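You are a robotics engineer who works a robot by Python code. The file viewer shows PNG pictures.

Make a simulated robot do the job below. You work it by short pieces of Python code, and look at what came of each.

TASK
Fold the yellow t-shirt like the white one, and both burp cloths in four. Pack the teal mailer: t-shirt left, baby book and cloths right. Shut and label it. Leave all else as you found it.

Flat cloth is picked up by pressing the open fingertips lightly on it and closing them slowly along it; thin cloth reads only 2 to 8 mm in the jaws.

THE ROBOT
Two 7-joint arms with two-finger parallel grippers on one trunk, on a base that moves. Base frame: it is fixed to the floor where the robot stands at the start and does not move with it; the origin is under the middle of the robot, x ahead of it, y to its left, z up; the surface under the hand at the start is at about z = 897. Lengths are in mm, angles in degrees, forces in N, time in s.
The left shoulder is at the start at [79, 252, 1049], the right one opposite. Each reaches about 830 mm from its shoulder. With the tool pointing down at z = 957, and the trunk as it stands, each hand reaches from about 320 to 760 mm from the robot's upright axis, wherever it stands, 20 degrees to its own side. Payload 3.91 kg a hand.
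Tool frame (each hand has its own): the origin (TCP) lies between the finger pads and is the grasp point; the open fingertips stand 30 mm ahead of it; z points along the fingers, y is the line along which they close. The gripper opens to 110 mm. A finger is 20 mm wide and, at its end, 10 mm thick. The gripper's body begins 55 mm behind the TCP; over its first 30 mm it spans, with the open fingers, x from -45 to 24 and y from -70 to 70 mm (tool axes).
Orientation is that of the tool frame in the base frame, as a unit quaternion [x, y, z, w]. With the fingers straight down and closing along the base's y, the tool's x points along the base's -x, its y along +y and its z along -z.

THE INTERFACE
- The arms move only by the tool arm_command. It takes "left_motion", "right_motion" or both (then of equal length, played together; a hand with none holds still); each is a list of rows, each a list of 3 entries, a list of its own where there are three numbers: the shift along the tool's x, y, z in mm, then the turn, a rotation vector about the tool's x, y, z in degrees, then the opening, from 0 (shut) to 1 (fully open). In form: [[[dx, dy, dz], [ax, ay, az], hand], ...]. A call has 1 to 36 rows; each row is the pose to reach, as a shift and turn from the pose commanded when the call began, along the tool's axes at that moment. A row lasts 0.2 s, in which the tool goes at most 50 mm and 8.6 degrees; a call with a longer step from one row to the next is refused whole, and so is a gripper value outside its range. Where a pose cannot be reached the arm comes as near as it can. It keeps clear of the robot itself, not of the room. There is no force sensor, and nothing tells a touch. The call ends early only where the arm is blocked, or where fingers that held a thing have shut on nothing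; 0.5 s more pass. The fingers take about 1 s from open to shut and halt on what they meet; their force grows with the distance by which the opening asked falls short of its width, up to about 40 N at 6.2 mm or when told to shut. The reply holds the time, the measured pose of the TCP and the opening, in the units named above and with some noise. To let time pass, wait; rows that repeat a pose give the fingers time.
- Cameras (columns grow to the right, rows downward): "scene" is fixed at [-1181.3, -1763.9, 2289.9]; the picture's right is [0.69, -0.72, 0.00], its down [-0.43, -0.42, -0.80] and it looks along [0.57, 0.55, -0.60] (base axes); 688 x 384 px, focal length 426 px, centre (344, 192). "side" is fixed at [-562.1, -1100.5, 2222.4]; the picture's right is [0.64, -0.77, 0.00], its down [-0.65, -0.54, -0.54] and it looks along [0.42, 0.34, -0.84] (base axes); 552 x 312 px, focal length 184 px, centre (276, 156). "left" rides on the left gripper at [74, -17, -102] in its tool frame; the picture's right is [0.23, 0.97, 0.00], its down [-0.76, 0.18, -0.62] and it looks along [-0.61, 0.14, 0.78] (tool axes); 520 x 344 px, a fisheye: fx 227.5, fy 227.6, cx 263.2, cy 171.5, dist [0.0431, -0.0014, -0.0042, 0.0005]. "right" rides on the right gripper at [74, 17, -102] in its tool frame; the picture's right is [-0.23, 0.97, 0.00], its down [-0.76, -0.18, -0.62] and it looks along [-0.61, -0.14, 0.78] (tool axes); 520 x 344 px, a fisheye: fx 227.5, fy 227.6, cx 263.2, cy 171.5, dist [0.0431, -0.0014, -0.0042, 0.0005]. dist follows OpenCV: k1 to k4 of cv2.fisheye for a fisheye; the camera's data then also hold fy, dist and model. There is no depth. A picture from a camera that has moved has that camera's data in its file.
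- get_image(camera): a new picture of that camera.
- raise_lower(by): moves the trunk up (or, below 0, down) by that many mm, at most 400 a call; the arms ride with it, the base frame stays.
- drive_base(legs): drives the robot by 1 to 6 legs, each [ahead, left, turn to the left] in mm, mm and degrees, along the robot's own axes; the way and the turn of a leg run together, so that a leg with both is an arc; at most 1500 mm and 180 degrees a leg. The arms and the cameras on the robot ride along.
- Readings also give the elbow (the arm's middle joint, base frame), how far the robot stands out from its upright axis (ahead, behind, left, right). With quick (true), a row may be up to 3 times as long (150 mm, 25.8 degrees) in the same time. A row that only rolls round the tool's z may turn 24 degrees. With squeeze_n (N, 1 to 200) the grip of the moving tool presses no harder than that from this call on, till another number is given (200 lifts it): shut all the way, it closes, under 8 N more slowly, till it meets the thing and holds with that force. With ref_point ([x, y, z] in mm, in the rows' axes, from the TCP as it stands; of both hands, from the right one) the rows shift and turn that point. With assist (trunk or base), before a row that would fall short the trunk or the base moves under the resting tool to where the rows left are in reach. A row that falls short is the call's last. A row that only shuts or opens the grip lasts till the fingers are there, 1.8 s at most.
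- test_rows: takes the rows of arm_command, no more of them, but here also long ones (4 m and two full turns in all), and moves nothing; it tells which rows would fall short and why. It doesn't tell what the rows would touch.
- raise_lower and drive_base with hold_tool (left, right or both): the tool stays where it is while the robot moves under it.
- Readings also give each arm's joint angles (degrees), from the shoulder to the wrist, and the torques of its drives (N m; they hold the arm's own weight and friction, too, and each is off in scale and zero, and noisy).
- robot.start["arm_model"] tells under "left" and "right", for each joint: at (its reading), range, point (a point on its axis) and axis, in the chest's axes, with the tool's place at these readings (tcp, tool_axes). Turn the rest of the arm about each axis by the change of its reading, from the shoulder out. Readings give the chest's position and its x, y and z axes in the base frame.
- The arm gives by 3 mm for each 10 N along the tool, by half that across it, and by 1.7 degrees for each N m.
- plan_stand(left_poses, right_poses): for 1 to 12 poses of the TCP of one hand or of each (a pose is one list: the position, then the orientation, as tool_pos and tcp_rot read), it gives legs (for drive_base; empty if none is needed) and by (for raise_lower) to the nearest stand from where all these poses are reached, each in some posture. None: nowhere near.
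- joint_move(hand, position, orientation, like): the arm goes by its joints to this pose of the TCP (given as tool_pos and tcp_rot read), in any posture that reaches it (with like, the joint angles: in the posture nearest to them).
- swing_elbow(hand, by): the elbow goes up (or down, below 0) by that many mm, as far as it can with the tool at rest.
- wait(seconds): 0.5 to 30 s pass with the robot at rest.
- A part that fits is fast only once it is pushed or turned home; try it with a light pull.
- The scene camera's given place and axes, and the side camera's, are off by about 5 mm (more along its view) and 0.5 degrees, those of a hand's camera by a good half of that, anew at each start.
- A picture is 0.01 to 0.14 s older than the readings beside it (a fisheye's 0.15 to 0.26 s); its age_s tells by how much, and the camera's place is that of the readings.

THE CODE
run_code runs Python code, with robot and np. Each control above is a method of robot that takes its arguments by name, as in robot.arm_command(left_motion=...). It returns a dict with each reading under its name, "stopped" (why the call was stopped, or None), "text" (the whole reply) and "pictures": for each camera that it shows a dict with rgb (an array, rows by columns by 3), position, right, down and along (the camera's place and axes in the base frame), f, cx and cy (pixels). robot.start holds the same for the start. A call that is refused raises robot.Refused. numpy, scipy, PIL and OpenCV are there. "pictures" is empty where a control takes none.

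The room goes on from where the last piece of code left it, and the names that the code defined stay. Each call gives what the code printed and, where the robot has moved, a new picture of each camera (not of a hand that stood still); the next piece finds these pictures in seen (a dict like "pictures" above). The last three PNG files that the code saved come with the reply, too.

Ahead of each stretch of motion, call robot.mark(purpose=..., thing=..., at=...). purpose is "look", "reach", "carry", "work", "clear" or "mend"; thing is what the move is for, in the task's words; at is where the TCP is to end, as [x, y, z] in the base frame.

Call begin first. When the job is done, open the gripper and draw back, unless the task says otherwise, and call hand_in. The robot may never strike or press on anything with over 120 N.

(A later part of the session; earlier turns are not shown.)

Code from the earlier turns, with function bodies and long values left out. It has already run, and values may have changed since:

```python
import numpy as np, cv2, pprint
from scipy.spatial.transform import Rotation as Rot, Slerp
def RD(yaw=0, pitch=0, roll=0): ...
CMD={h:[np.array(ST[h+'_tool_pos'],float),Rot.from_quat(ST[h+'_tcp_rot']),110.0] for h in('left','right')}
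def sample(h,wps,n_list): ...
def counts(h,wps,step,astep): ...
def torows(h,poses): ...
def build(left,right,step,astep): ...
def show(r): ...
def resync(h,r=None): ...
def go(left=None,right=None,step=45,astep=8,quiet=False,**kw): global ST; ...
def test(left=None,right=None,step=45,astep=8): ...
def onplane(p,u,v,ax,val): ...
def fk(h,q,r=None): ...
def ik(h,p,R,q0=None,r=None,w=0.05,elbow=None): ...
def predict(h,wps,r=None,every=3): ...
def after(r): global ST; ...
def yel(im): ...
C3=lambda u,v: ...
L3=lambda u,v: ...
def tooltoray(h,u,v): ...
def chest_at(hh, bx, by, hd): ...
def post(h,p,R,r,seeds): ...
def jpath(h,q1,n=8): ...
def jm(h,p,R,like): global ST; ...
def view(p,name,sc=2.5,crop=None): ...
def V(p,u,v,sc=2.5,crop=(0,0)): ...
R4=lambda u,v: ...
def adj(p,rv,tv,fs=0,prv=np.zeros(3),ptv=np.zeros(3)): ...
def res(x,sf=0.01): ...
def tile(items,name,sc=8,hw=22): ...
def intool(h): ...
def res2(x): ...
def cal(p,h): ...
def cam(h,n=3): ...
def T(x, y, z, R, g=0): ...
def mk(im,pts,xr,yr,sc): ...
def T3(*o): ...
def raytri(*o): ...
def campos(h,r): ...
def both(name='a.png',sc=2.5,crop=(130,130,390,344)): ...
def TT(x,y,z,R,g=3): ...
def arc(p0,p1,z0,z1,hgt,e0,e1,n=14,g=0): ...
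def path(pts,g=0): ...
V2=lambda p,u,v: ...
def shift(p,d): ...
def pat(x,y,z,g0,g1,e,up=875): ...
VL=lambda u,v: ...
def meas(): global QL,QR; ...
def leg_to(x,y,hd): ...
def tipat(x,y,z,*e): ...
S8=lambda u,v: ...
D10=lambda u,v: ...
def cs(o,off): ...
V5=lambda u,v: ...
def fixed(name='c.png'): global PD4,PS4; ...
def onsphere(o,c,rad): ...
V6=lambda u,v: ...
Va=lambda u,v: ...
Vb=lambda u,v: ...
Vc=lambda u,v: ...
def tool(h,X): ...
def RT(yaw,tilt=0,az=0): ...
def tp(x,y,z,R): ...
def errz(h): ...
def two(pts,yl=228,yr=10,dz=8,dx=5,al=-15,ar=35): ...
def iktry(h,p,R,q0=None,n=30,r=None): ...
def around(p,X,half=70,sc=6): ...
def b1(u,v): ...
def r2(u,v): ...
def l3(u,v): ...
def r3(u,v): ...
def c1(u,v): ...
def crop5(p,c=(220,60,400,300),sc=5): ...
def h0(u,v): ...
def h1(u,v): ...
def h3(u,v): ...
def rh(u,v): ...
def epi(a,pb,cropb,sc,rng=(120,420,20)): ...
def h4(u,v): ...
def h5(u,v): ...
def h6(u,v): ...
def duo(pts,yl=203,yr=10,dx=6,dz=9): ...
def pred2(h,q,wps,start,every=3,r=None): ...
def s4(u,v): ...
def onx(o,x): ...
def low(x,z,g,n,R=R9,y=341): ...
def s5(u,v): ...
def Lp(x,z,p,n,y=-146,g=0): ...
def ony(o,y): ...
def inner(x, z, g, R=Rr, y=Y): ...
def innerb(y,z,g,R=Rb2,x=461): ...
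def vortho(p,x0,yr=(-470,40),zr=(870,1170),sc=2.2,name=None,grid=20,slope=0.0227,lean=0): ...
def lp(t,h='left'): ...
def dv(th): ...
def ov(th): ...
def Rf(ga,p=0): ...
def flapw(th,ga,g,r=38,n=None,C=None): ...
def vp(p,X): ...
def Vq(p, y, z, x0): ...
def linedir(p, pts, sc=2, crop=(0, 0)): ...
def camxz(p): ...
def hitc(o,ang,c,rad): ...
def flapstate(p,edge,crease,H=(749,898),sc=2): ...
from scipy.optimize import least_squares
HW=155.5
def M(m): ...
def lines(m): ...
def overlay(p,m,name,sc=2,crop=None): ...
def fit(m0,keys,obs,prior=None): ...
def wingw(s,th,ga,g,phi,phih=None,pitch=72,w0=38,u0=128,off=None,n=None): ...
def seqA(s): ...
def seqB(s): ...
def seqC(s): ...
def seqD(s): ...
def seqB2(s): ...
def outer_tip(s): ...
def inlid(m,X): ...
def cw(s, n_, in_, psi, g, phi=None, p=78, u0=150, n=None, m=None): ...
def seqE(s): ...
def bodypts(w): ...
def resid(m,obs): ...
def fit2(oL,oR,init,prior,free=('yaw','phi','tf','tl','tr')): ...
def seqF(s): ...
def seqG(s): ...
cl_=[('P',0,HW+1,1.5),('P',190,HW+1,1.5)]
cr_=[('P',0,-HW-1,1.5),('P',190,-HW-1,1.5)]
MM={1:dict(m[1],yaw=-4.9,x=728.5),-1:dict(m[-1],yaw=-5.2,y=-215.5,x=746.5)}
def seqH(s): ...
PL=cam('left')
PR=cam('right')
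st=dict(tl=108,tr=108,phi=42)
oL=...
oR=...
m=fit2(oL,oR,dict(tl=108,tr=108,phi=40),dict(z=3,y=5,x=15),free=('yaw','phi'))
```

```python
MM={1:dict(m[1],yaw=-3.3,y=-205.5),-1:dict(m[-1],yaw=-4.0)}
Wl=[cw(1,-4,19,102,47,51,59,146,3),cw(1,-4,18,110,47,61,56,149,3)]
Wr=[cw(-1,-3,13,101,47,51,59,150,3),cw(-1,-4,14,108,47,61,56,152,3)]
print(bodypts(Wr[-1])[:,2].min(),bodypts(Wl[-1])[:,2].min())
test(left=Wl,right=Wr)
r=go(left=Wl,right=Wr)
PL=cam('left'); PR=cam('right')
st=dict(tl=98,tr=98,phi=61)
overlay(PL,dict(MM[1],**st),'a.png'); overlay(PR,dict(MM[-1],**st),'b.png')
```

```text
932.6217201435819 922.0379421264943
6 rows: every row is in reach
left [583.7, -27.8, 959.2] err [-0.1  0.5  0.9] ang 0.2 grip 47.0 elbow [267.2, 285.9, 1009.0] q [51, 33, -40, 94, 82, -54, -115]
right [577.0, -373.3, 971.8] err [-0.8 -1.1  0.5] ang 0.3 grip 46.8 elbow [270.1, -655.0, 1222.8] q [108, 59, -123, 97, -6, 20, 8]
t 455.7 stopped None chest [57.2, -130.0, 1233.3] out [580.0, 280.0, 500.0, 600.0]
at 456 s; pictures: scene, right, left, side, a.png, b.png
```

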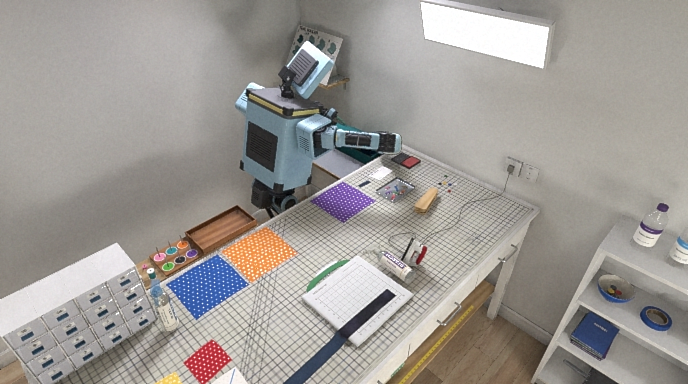

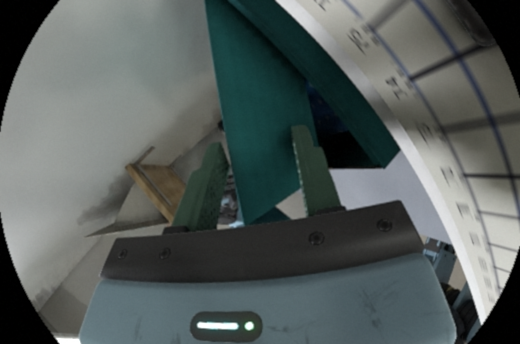

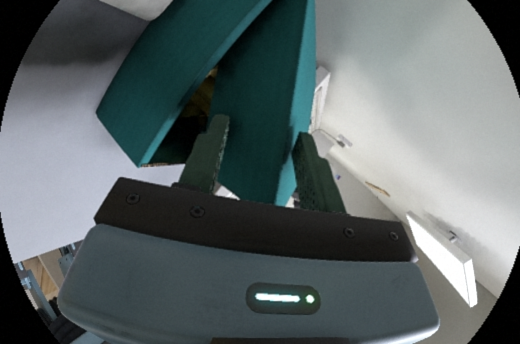

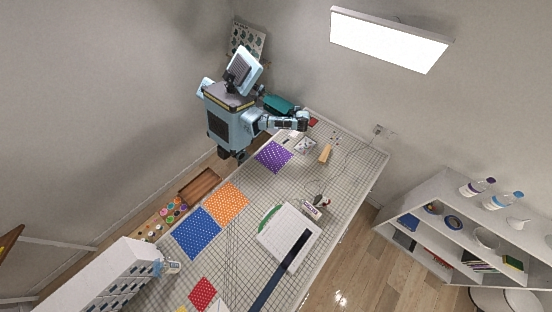

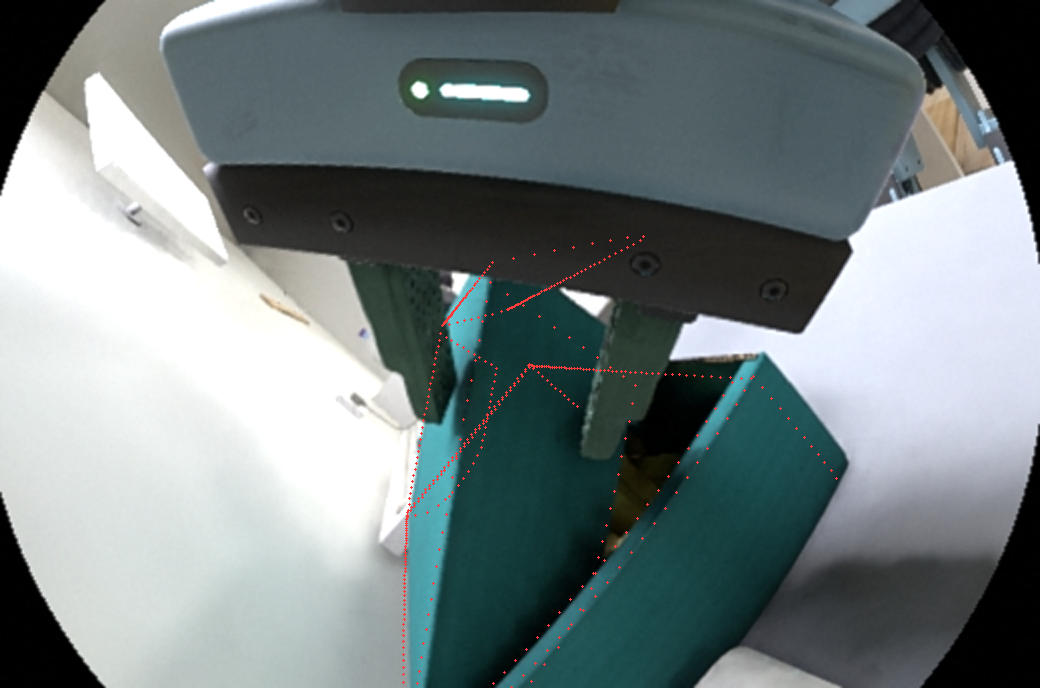

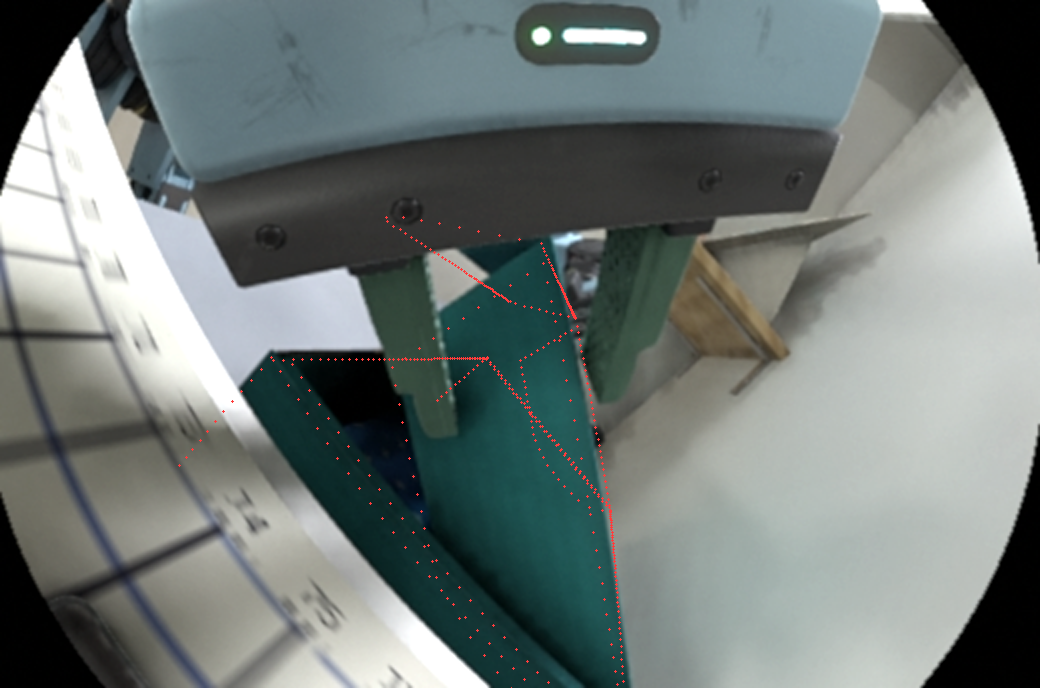

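```python
clm=[('P',0,HW+.5,.8),('P',190,HW+.5,.8)]
oL=[(V(PL,764,353,2),('B',-203,168,0)),(V(PL,848,461,2),('B',-203,168,-70)),(V(PL,489,284,2),clm),(V(PL,455,470,2),clm),(V(PL,426,680,2),clm),(V(PL,610,555,2),[('B',0,159,0),('B',-200,159,0)]),(V(PL,500,684,2),[('B',0,159,0),('B',-200,159,0)]),(V(PL,680,358,2),[('B',-203,160,0),('B',-203,-160,0)]),(V(PL,750,630,2),[('B',0,168,-70),('B',-200,168,-70)])]
oR=[(V(PR,272,351,2),('B',-203,-168,0)),(V(PR,550,240,2),cr_),(V(PR,588,410,2),cr_),(V(PR,630,680,2),cr_),(V(PR,428,525,2),[('B',0,-159,0),('B',-200,-159,0)]),(V(PR,572,684,2),[('B',0,-159,0),('B',-200,-159,0)]),(V(PR,380,351,2),[('B',-203,160,0),('B',-203,-160,0)])]
m=fit2(oL,oR,dict(tl=98,tr=98,phi=62),dict(z=2,y=4,x=15,yaw=2),free=('yaw','phi'))
overlay(PL,m[1],'a.png'); overlay(PR,m[-1],'b.png'); fixed('c.png')
print(inlid(m[1],outer_tip(1)),inlid(m[-1],outer_tip(-1)))
```

```text
{'x': 718.9, 'y': -196.5, 'z': 889.5, 'yaw': -2.2, 'phi': 60.7, 'tf': 65.0, 'tl': 98.0, 'tr': 98.0}
{'x': 735.5, 'y': -204.0, 'z': 902.4, 'yaw': -2.0, 'phi': 60.7, 'tf': 65.0, 'tl': 98.0, 'tr': 98.0}
[-0.9, -1.0, 0.3, 0.8, -1.1, -0.6, 2.3, -1.3, -0.1, -0.0, 2.4, -2.0, 0.4, -1.7, 0.8, 1.1, 2.5, 0.8, -1.3, -0.1, 0.1, 1.6, 1.8, 2.2, 1.7, -0.3, -0.4, 0.6, 1.0]
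[141.5  -4.9 131.5] [ 149.3   -1.1 -144.6]
at 456 s; pictures: a.png, b.png, c.png
```

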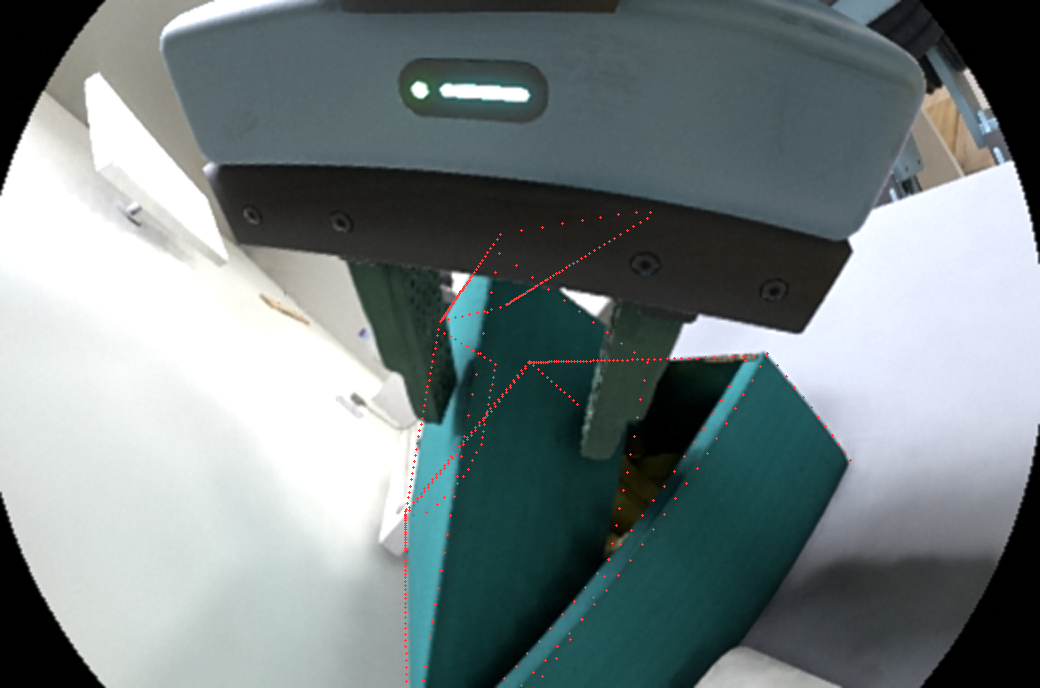

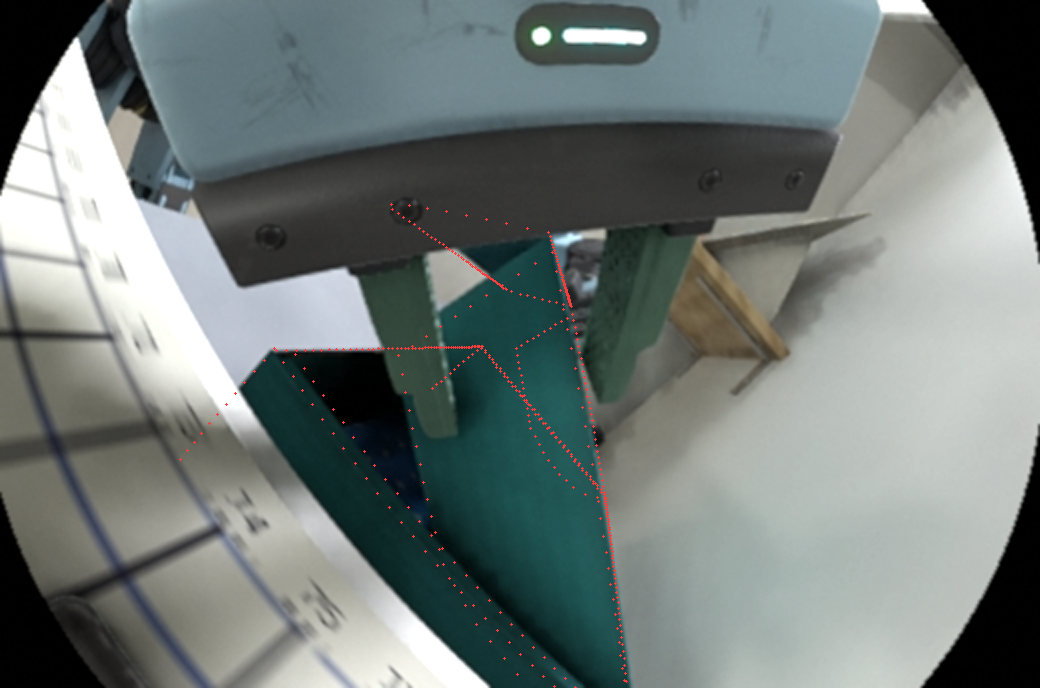

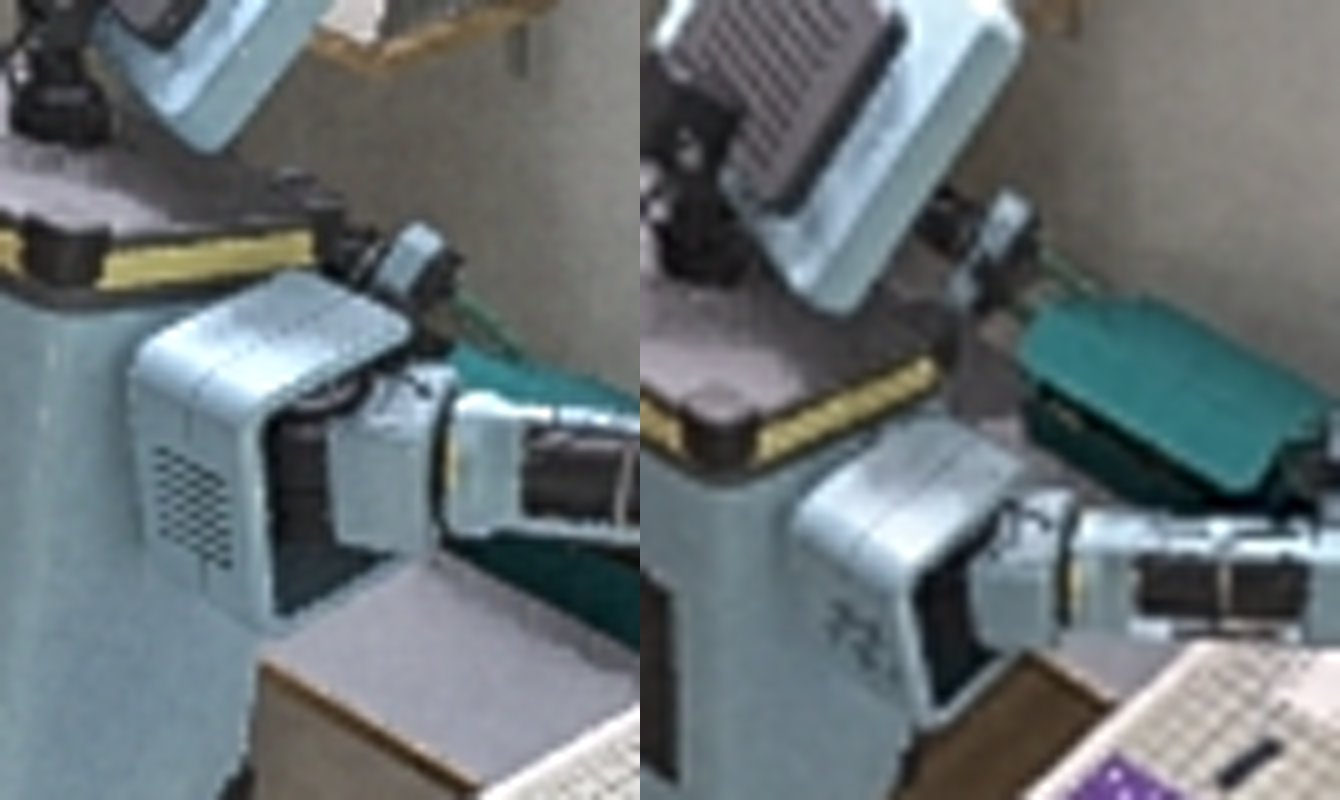

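```python
MM={1:dict(m[1],y=-198),-1:dict(m[-1],y=-204.5)}
def topw(phi,psi,p,g=52,u0=142,in_=24,press=0,n=None,m=None):
    # left rear fingertip on the lid's top face
    m=m or MM[1]
    Rl=RD(-psi,p,0)
    prot=max(-Rl.apply([sx*9,yy,0])[0] for sx in(-1,1) for yy in(0,10))
    return cw(1,-1.5-prot+press,in_,psi,g,phi,p,u0,n,m)
def flw(phi,th,r=50,ga=60,g=66,gap=0,y=0,n=None,m=None):
    m=dict(m or MM[-1],phi=phi,tf=th); F=M(m)[1]
    R=RD(90+m['yaw'],0,-ga); nin=F(y,r,0)-F(y,r,1)
    P=F(y,r,1.5+gap); k=10 if R.apply([0,1,0])@nin>0 else 0
    return (*tp(*(P-R.apply([0,g/2+k,0])),R),g,n)
def slerp(R0,R1,t): return R0*Rot.from_rotvec(t*(R0.inv()*R1).as_rotvec())
ph=60.7
R0=CMD['right'][1]; R1=flw(ph,64)[1]; t0=CMD['right'][0]+R0.apply([0,0,30]); print(t0.round(),np.degrees((R0.inv()*R1).magnitude()))
Wr=[(*tp(*(t0-R0.apply([0,0,32])),R0),50,2),(*tp(510,-385,1005,slerp(R0,R1,.45)),58,3),(*tp(500,-290,1022,slerp(R0,R1,.85)),66,3),flw(ph,64,gap=14,n=3)]
Wl=[topw(ph,120,58,48,n=2),topw(ph,135,62,50,n=3),topw(ph,147,66,54,n=3),topw(ph,150,67,56,n=3)]
print([(w[0]+w[1].apply([0,0,30])).round().tolist() for w in Wr]); print([(w[0]+w[1].apply([0,w[2]/2+10,30])).round().tolist() for w in Wr])
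F=M(MM[-1])[1]; print(F(-150,0).round(),F(-150,65).round(),F(0,65).round())
Wr2=[flw(ph,85,n=3),flw(ph,106,n=3),flw(73,105,48,n=4),flw(78,100,28,n=3)]
Wl2=[topw(ph,150,67,56,n=3),topw(ph,150,67,56,n=3),topw(73,156,70,56,n=4),topw(78,158,72,56,n=3)]
predict('left',Wl+Wl2+[topw(90,164,75,56)],every=3); predict('right',Wr+Wr2,every=3)
test(left=Wl+Wl2,right=Wr+Wr2)
print([bodypts(w)[:,2].min().round() for w in Wr+Wr2])
```

```text
[ 590. -349.  956.] 56.52626553488949
[[577.0, -374.0, 972.0], [510.0, -385.0, 1005.0], [500.0, -290.0, 1022.0], [534.0, -197.0, 1021.0]]
[[560.0, -383.0, 943.0], [490.0, -391.0, 972.0], [478.0, -291.0, 985.0], [512.0, -197.0, 984.0]]
[ 557. -348. 1000.] [ 504. -347.  962.] [ 509. -197.  962.]
0 [585. -28. 961.] err 0.0 0.0 [54, 33, -42, 93, 81, -58, -115] elbow [ 279.  285. 1018.] wrist [ 534.  119. 1070.]
3 [590. -26. 968.] err 0.0 0.0 [64, 30, -47, 87, 82, -71, -119] elbow [ 315.  272. 1048.] wrist [ 566.  102. 1107.]
6 [596. -24. 974.] err 0.0 0.0 [72, 27, -52, 80, 82, -82, -124] elbow [ 345.  250. 1077.] wrist [ 596.   79. 1134.]
9 [598. -24. 977.] err 0.0 0.0 [76, 24, -54, 76, 82, -87, -127] elbow [ 358.  237. 1090.] wrist [ 609.   66. 1144.]
12 [599. -24. 977.] err 0.0 0.0 [76, 24, -55, 75, 82, -88, -127] elbow [ 360.  235. 1093.] wrist [ 611.   63. 1146.]
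15 [599. -24. 977.] err 0.0 0.0 [76, 24, -55, 75, 82, -88, -127] elbow [ 360.  235. 1093.] wrist [ 611.   63. 1146.]
18 [592. -24. 965.] err 0.0 0.0 [75, 26, -56, 80, 77, -85, -127] elbow [ 353.  244. 1086.] wrist [ 593.   56. 1137.]
21 [584. -24. 948.] err 0.0 0.0 [73, 28, -58, 86, 72, -82, -128] elbow [ 344.  253. 1078.] wrist [ 570.   47. 1123.]
24 [579. -25. 927.] err 0.0 0.0 [71, 29, -62, 91, 64, -78, -126] elbow [ 336.  259. 1069.] wrist [ 545.   35. 1104.]
25 [576. -26. 913.] err 0.0 0.0 [69, 29, -64, 94, 57, -76, -125] elbow [ 331.  262. 1063.] wrist [ 529.   27. 1090.]
0 [ 571. -384.  979.] err 0.0 0.0 [110, 61, -125, 98, -7, 22, 9] elbow [ 260. -662. 1228.] wrist [ 491. -529. 1073.]
3 [ 526. -398. 1004.] err 0.0 0.0 [129, 68, -144, 117, -9, 1, 15] elbow [ 213. -685. 1264.] wrist [ 416. -517. 1102.]
6 [ 484. -364. 1026.] err 0.0 0.0 [127, 68, -138, 139, 5, -42, 9] elbow [ 220. -682. 1261.] wrist [ 337. -430. 1127.]
9 [ 486. -261. 1037.] err 0.0 0.0 [116, 34, -123, 138, 18, -86, 27] elbow [ 364. -549. 1266.] wrist [ 323. -273. 1134.]
12 [ 515. -197. 1028.] err 0.0 0.0 [111, 19, -117, 125, 25, -93, 29] elbow [ 399. -468. 1251.] wrist [ 350. -191. 1123.]
15 [ 532. -197. 1006.] err 0.0 0.0 [109, 19, -119, 121, 22, -89, 29] elbow [ 400. -466. 1239.] wrist [ 368. -192. 1101.]
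18 [ 538. -198.  985.] err 0.0 0.0 [107, 18, -120, 118, 20, -88, 30] elbow [ 401. -463. 1226.] wrist [ 373. -192. 1080.]
21 [ 533. -197.  956.] err 0.0 0.0 [104, 17, -123, 116, 17, -88, 32] elbow [ 402. -457. 1206.] wrist [ 368. -192. 1051.]
24 [ 529. -197.  959.] err 0.0 0.0 [104, 17, -122, 117, 17, -89, 32] elbow [ 402. -457. 1208.] wrist [ 365. -192. 1054.]
25 rows: every row is in reach
[np.float64(948.0), np.float64(986.0), np.float64(1003.0), np.float64(1001.0), np.float64(977.0), np.float64(960.0), np.float64(921.0), np.float64(925.0)]
at 456 s; pictures: scene, side
```

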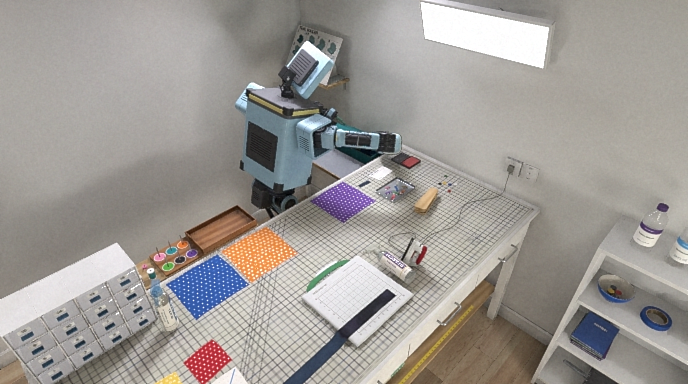

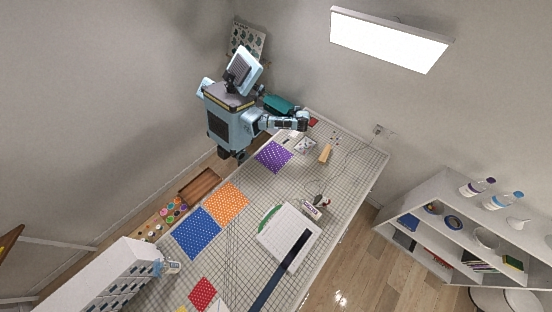

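```python
Wl=[topw(ph,118,54,48,n=2),topw(ph,128,50,50,n=3),topw(ph,136,47,52,n=3),topw(ph,138,46,54,n=3)]
Wl2=[topw(ph,138,46,54,n=3),topw(ph,138,46,54,n=3),topw(73,150,52,56,n=4),topw(78,155,55,56,n=3)]
predict('left',Wl+Wl2+[topw(90,164,62,56)],every=2)
test(left=Wl,right=Wr)
robot.mark(purpose="reach",thing="mailer lid's front flap",at=[float(v) for v in Wr[-1][0]])
r=go(left=Wl,right=Wr)
PL=cam('left'); PR=cam('right')
st=dict(tl=88,tr=88,phi=ph)
overlay(PL,dict(MM[1],**st),'a.png'); overlay(PR,dict(MM[-1],**st),'b.png')
```

```text
0 [584. -28. 960.] err 0.0 0.0 [53, 33, -42, 95, 79, -56, -112] elbow [ 274.  287. 1015.] wrist [ 526.  117. 1069.]
2 [584. -28. 964.] err 0.0 0.0 [57, 33, -45, 96, 73, -61, -109] elbow [ 286.  287. 1027.] wrist [ 527.  103. 1089.]
4 [584. -28. 968.] err 0.0 0.0 [60, 33, -47, 98, 68, -65, -107] elbow [ 298.  285. 1038.] wrist [ 526.   89. 1106.]
6 [585. -27. 971.] err 0.0 0.0 [63, 33, -50, 98, 65, -68, -106] elbow [ 306.  283. 1046.] wrist [ 526.   78. 1117.]
8 [585. -27. 972.] err 0.0 0.0 [64, 32, -51, 99, 63, -70, -106] elbow [ 311.  281. 1051.] wrist [ 525.   70. 1124.]
10 [585. -27. 973.] err 0.0 0.0 [65, 32, -52, 99, 62, -71, -106] elbow [ 313.  281. 1053.] wrist [ 524.   67. 1126.]
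12 [585. -27. 973.] err 0.0 0.0 [65, 32, -52, 99, 62, -71, -106] elbow [ 313.  281. 1053.] wrist [ 524.   67. 1126.]
14 [585. -27. 973.] err 0.0 0.0 [65, 32, -52, 99, 62, -71, -106] elbow [ 313.  281. 1053.] wrist [ 524.   67. 1126.]
16 [585. -27. 973.] err 0.0 0.0 [65, 32, -52, 99, 62, -71, -106] elbow [ 313.  281. 1053.] wrist [ 524.   67. 1126.]
18 [581. -26. 961.] err 0.0 0.0 [65, 33, -54, 100, 59, -70, -110] elbow [ 311.  283. 1053.] wrist [ 515.   60. 1117.]
20 [576. -25. 949.] err 0.0 0.0 [65, 34, -57, 102, 55, -70, -113] elbow [ 309.  285. 1052.] wrist [ 505.   53. 1107.]
22 [574. -25. 942.] err 0.0 0.0 [65, 33, -58, 102, 52, -70, -114] elbow [ 310.  284. 1052.] wrist [ 501.   47. 1102.]
24 [571. -26. 926.] err 0.0 0.0 [65, 33, -62, 103, 46, -71, -115] elbow [ 310.  281. 1050.] wrist [ 490.   33. 1087.]
25 [569. -26. 913.] err 0.0 0.0 [64, 32, -64, 103, 41, -71, -116] elbow [ 310.  278. 1046.] wrist [ 482.   23. 1074.]
12 rows: every row is in reach
left [585.0, -26.6, 973.9] err [-0.4  0.1  1.1] ang 0.0 grip 53.3 elbow [312.9, 281.9, 1053.9] q [65, 33, -52, 99, 62, -70, -106]
right [507.2, -196.9, 1036.9] err [-0.5 -0.4  0.6] ang 0.3 grip 66.2 elbow [395.0, -482.0, 1215.8] q [104, 22, -108, 127, 22, -98, 22]
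t 458.8 stopped None chest [57.4, -130.3, 1232.9] out [590.0, 280.0, 490.0, 420.0]
at 459 s; pictures: scene, right, left, side, a.png, b.png
```

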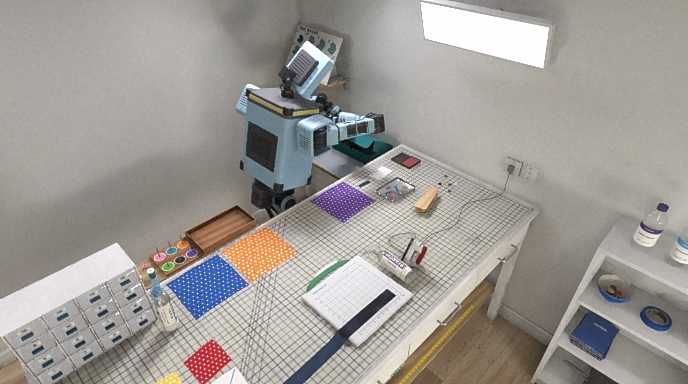

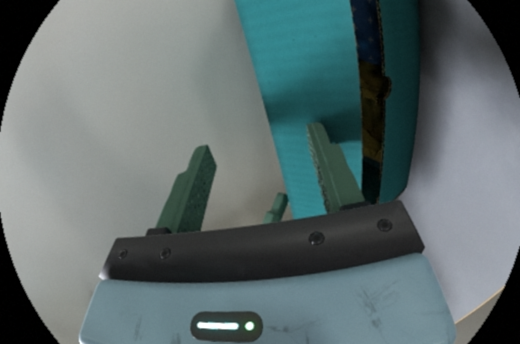

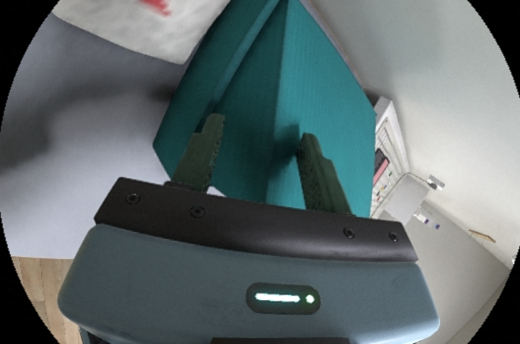

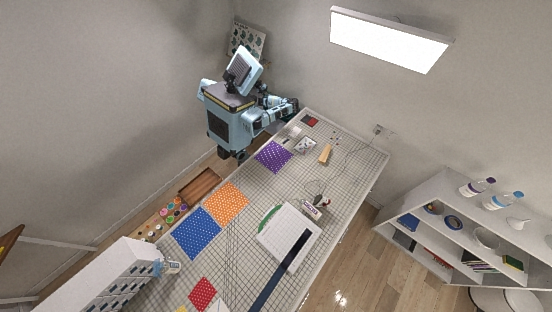

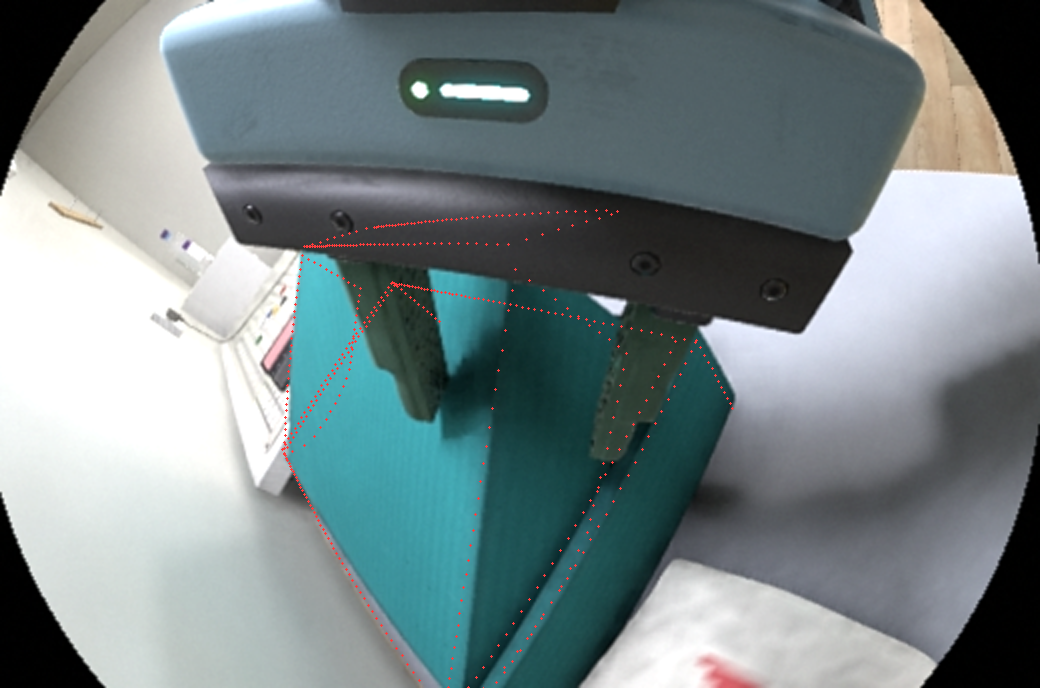

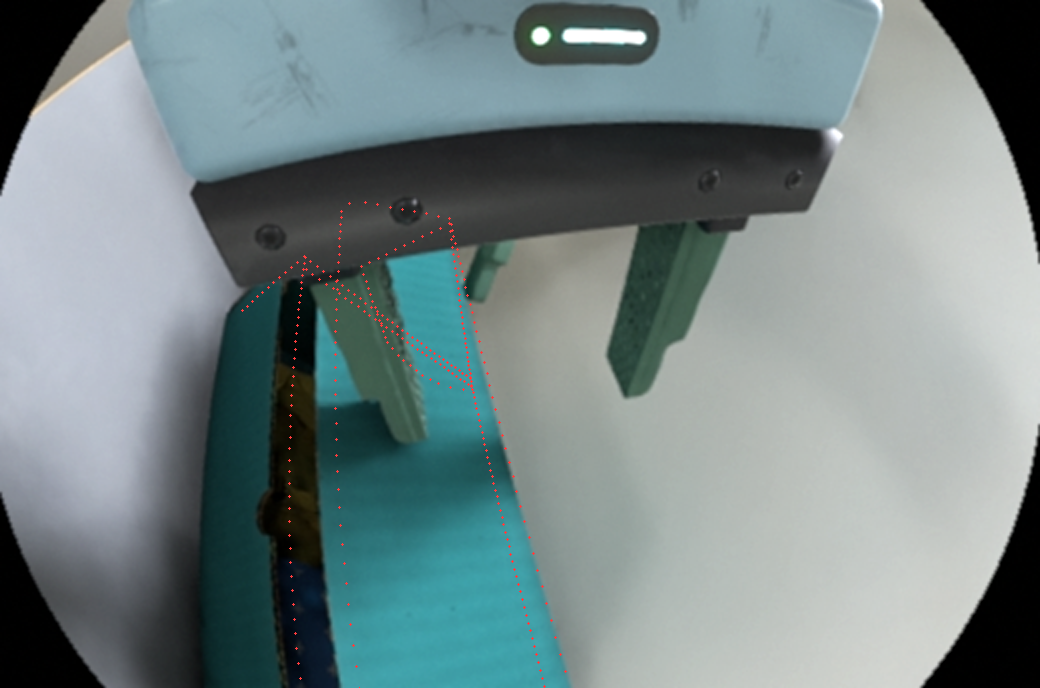

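```python
fe=[('F',100,65),('F',-100,65)]; fc=[('F',100,0,1.5),('F',-100,0,1.5)]; rim=[('B',-202,100,0),('B',-202,-100,0)]; bot=[('B',-203,100,-71),('B',-203,-100,-71)]
oR=[(V(PR,316,330,2),fe),(V(PR,322,540,2),fe),(V(PR,341,684,2),fe),(V(PR,450,255,2),fc),(V(PR,500,440,2),fc),(V(PR,566,684,2),fc),(V(PR,277,340,2),rim),(V(PR,270,440,2),rim),(V(PR,276,640,2),rim),(V(PR,259,512,2),('B',-202,0,-11)),(V(PR,224,340,2),bot),(V(PR,201,600,2),bot)]
def fit1(s,obs,free,prior,init={}):
    base=dict(MM[s],**init)
    def f(v):
        m=dict(base); m.update(zip(free,v)); return resid(m,obs)+[(m[k]-base[k])/sg for k,sg in prior.items()]
    r_=least_squares(f,[base[k] for k in free]); m=dict(base); m.update(zip(free,np.round(r_.x,1).tolist())); print(m,np.round(r_.fun,1).tolist()); return m
b=fit1(-1,oR,['x','y','z','yaw','phi','tf'],dict(z=3,phi=.7,yaw=1,y=4),dict(tl=88,tr=88,z=899))
overlay(PR,b,'b.png')
oL=[(V(PL,735,396,2),('B',-203,168,-70)),(V(PL,512,290,2),clm),(V(PL,490,450,2),clm),(V(PL,467,680,2),clm),(V(PL,283,452,2),('B',0,-160,0)),(V(PL,300,260,2),cr_),(V(PL,400,620,2),[('B',1.5,100,1),('B',1.5,-100,1)]),(V(PL,690,510,2),[('B',0,168,-70),('B',-200,168,-70)]),(V(PL,560,595,2),[('B',0,163,0),('B',-200,163,0)])]
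a=fit1(1,oL,['x','y','z','yaw','phi'],dict(z=3,phi=1,yaw=1,y=4),dict(tl=88,tr=88))
overlay(PL,a,'a.png'); print(inlid(a,outer_tip(1)))
```

```text
{'x': 725.4, 'y': -203.8, 'z': 901.8, 'yaw': -0.8, 'phi': 60.1, 'tf': 68.8, 'tl': 88, 'tr': 88} [1.0, 0.4, -0.4, 1.0, -1.1, -0.7, 0.8, 1.0, 1.1, 0.5, -0.0, -1.6, -1.6, 0.9, -0.9, 1.2, 0.2]
{'x': 712.5, 'y': -194.1, 'z': 885.7, 'yaw': -1.1, 'phi': 58.2, 'tf': 65.0, 'tl': 88, 'tr': 88} [-1.7, 0.0, -0.3, -1.7, 0.2, -2.9, -0.0, 1.9, 2.7, 1.6, 2.2, -1.3, -2.5, 1.1, 1.0]
[137.4  -8.5 130.4]
at 459 s; pictures: b.png, a.png
```

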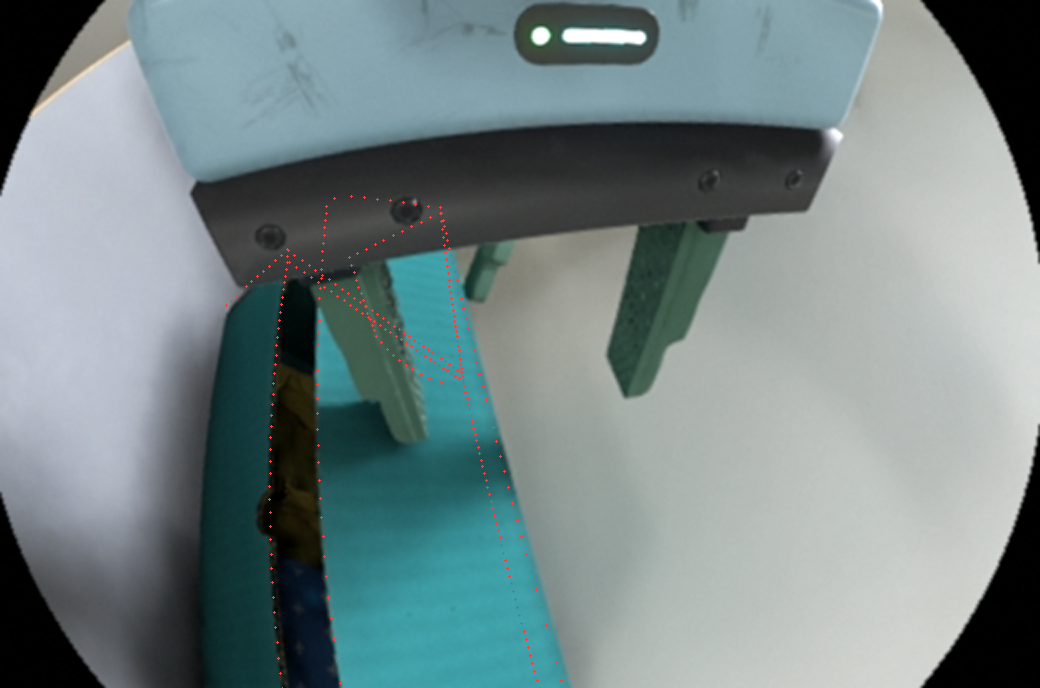

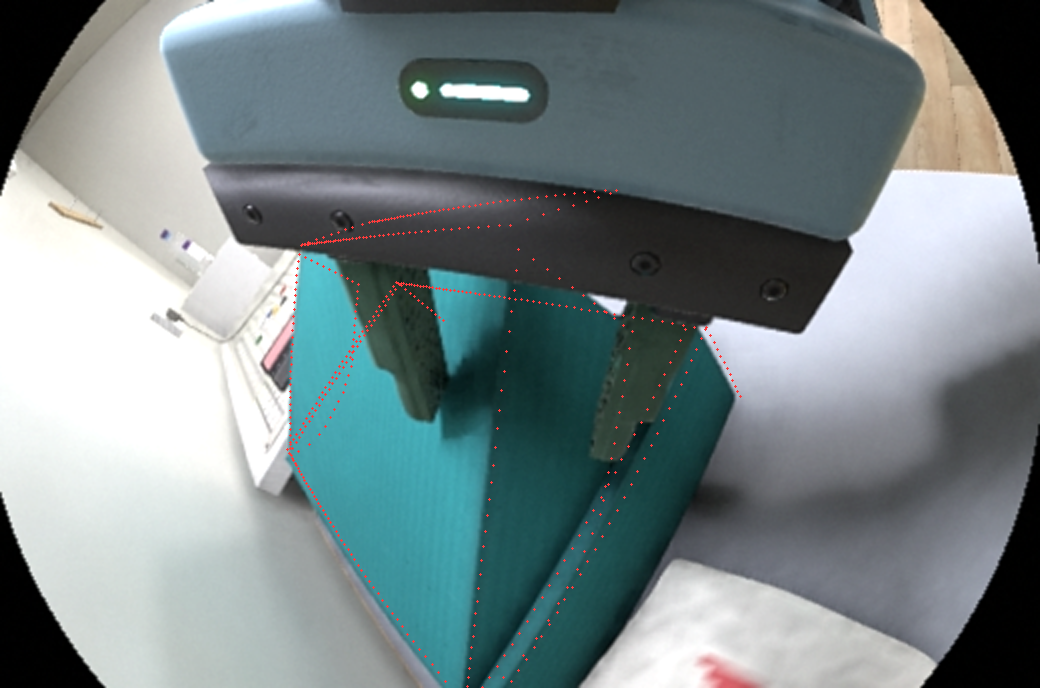

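```python
MM={1:dict(a,x=715,y=-195.5,z=887.5,yaw=-1.3,phi=59.5),-1:dict(b,yaw=-1.2)}
print(inlid(MM[1],outer_tip(1)))
ph=60
Wr2=[flw(ph,72,n=2),flw(ph,89,n=3),flw(ph,107,n=3)]
robot.mark(purpose="work",thing="mailer lid's front flap",at=[float(v) for v in flw(73,105,48)[0]])
r=go(right=Wr2)
PL=cam('left'); PR=cam('right')
st=dict(tl=88,tr=88,phi=ph,tf=107)
overlay(PL,dict(MM[1],**st),'a.png'); overlay(PR,dict(MM[-1],**st),'b.png')
```

```text
[138.8  -8.5 131.4]
left [584.9, -26.4, 973.7] err [-0.5  0.3  0.9] ang 0.0 grip 53.2 elbow [312.9, 281.9, 1053.9] q [65, 32, -52, 99, 62, -70, -106]
right [529.8, -200.1, 997.4] err [-1.1 -0.4  0.9] ang 0.2 grip 66.1 elbow [392.9, -485.1, 1198.0] q [102, 23, -112, 121, 17, -91, 22]
t 460.8 stopped None chest [56.9, -129.8, 1233.5] out [590.0, 280.0, 490.0, 420.0]
at 461 s; pictures: scene, right, side, a.png, b.png
```

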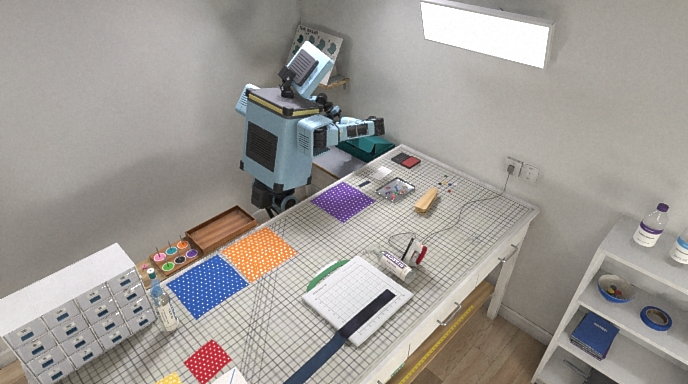

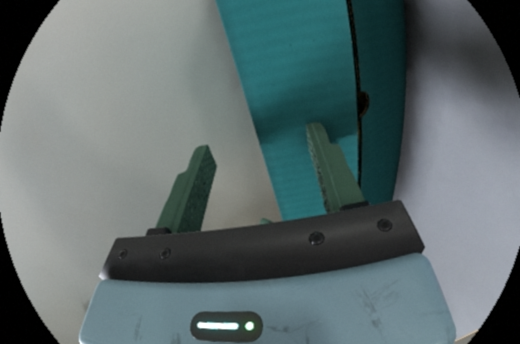

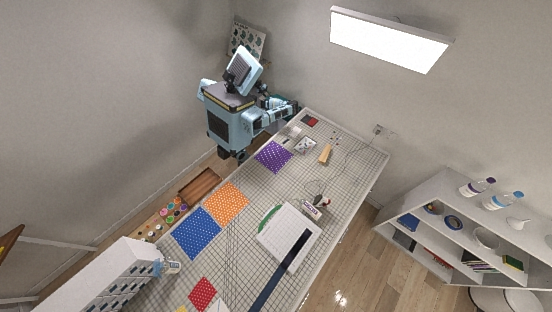

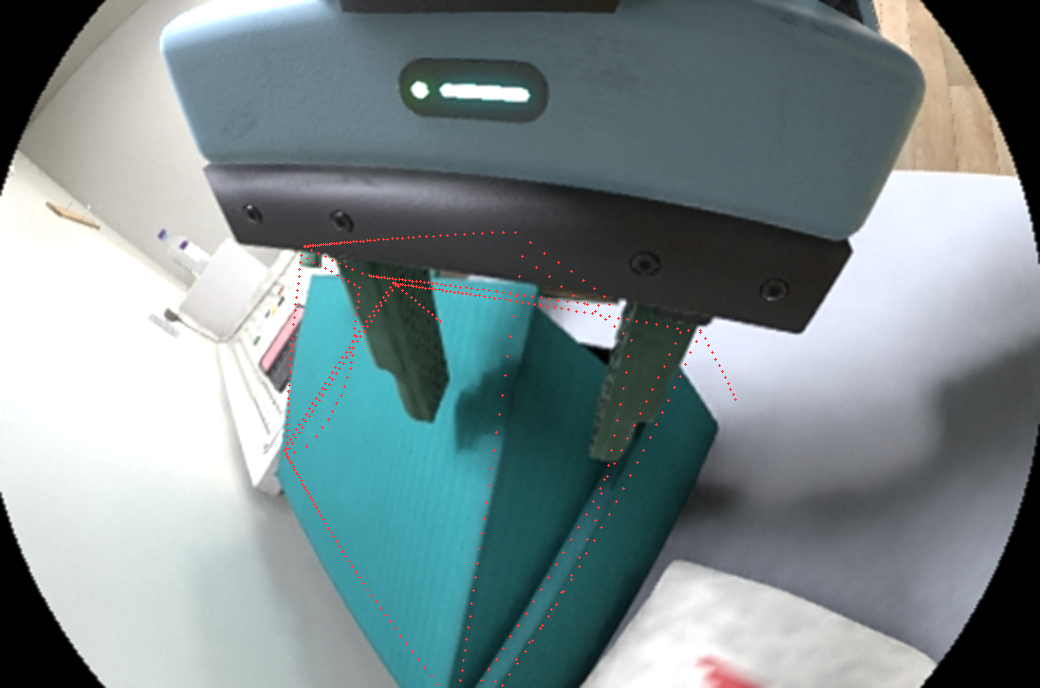

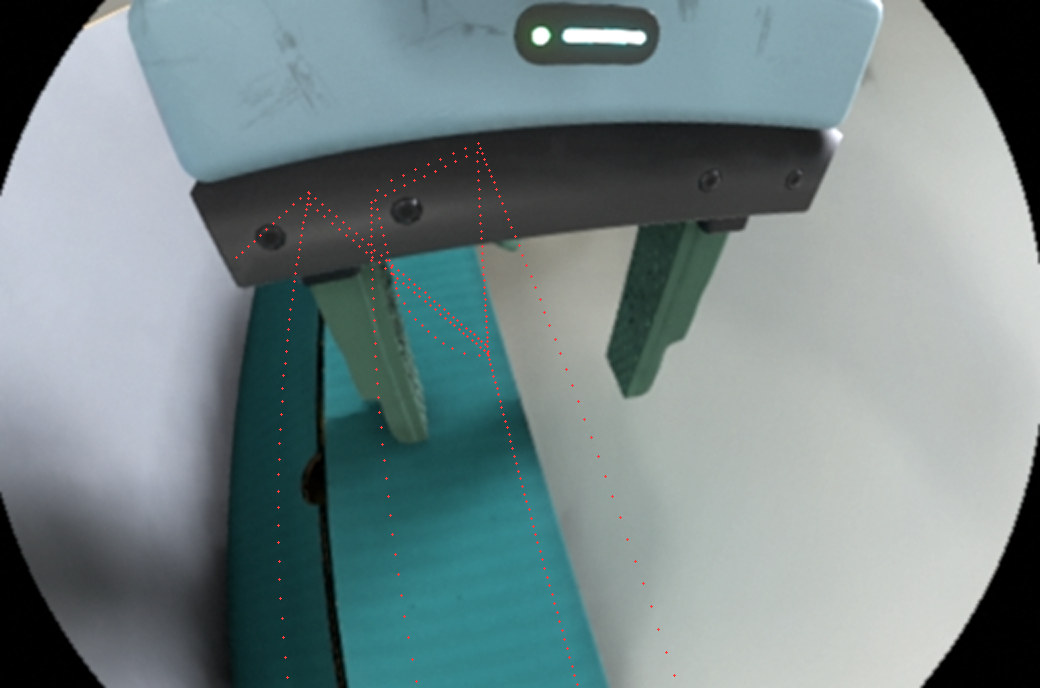

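```python
oR=[(V(PR,324,330,2),fe),(V(PR,326,520,2),fe),(V(PR,346,684,2),fe),(V(PR,474,250,2),fc),(V(PR,540,470,2),fc),(V(PR,608,684,2),fc),(V(PR,319,330,2),rim),(V(PR,316,430,2),rim),(V(PR,335,684,2),rim),(V(PR,304,480,2),('B',-202,0,-11)),(V(PR,250,305,2),bot),(V(PR,228,520,2),bot)]
b=fit1(-1,oR,['x','y','z','yaw','phi','tf'],dict(z=1,yaw=2,y=3),dict(tl=88,tr=88,tf=88,phi=66))
overlay(PR,b,'b.png')
oL=[(V(PL,718,426,2),('B',-203,168,-70)),(V(PL,538,286,2),('P',199.5,HW,1)),(V(PL,313,276,2),('P',199.5,-HW,1)),(V(PL,500,450,2),clm),(V(PL,446,680,2),clm),(V(PL,277,470,2),('B',0,-160,0)),(V(PL,372,650,2),[('B',1.5,100,1),('B',1.5,-100,1)]),(V(PL,660,540,2),[('B',0,168,-70),('B',-200,168,-70)]),(V(PL,555,595,2),[('B',0,163,0),('B',-200,163,0)])]
a=fit1(1,oL,['x','y','z','yaw','phi'],dict(z=1.5,yaw=2,y=3),dict(tl=88,tr=88,tf=88,phi=66))
overlay(PL,a,'a.png'); print(inlid(a,outer_tip(1)))
R=CMD['right'][1]; print(inlid(b,CMD['right'][0]+R.apply([0,33,30])))
```

```text
{'x': 743.6, 'y': -204.1, 'z': 901.3, 'yaw': -0.6, 'phi': 66.6, 'tf': 73.0, 'tl': 88, 'tr': 88} [-0.0, 0.4, -0.4, 1.1, 0.5, -1.2, 0.2, 0.9, 1.5, 1.3, 0.0, -0.2, -1.4, -0.5, 0.3, -0.1]
{'x': 735.5, 'y': -196.3, 'z': 886.6, 'yaw': -0.5, 'phi': 65.9, 'tf': 88, 'tl': 88, 'tr': 88} [0.2, -0.0, 0.1, -1.0, 2.5, 3.2, -1.5, -1.6, 1.0, -0.9, -0.2, -1.5, 3.5, -0.6, 0.4, -0.3]
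[154.4 -16.9 133.8]
[207.   33.3   2. ]
at 461 s; pictures: b.png, a.png
```

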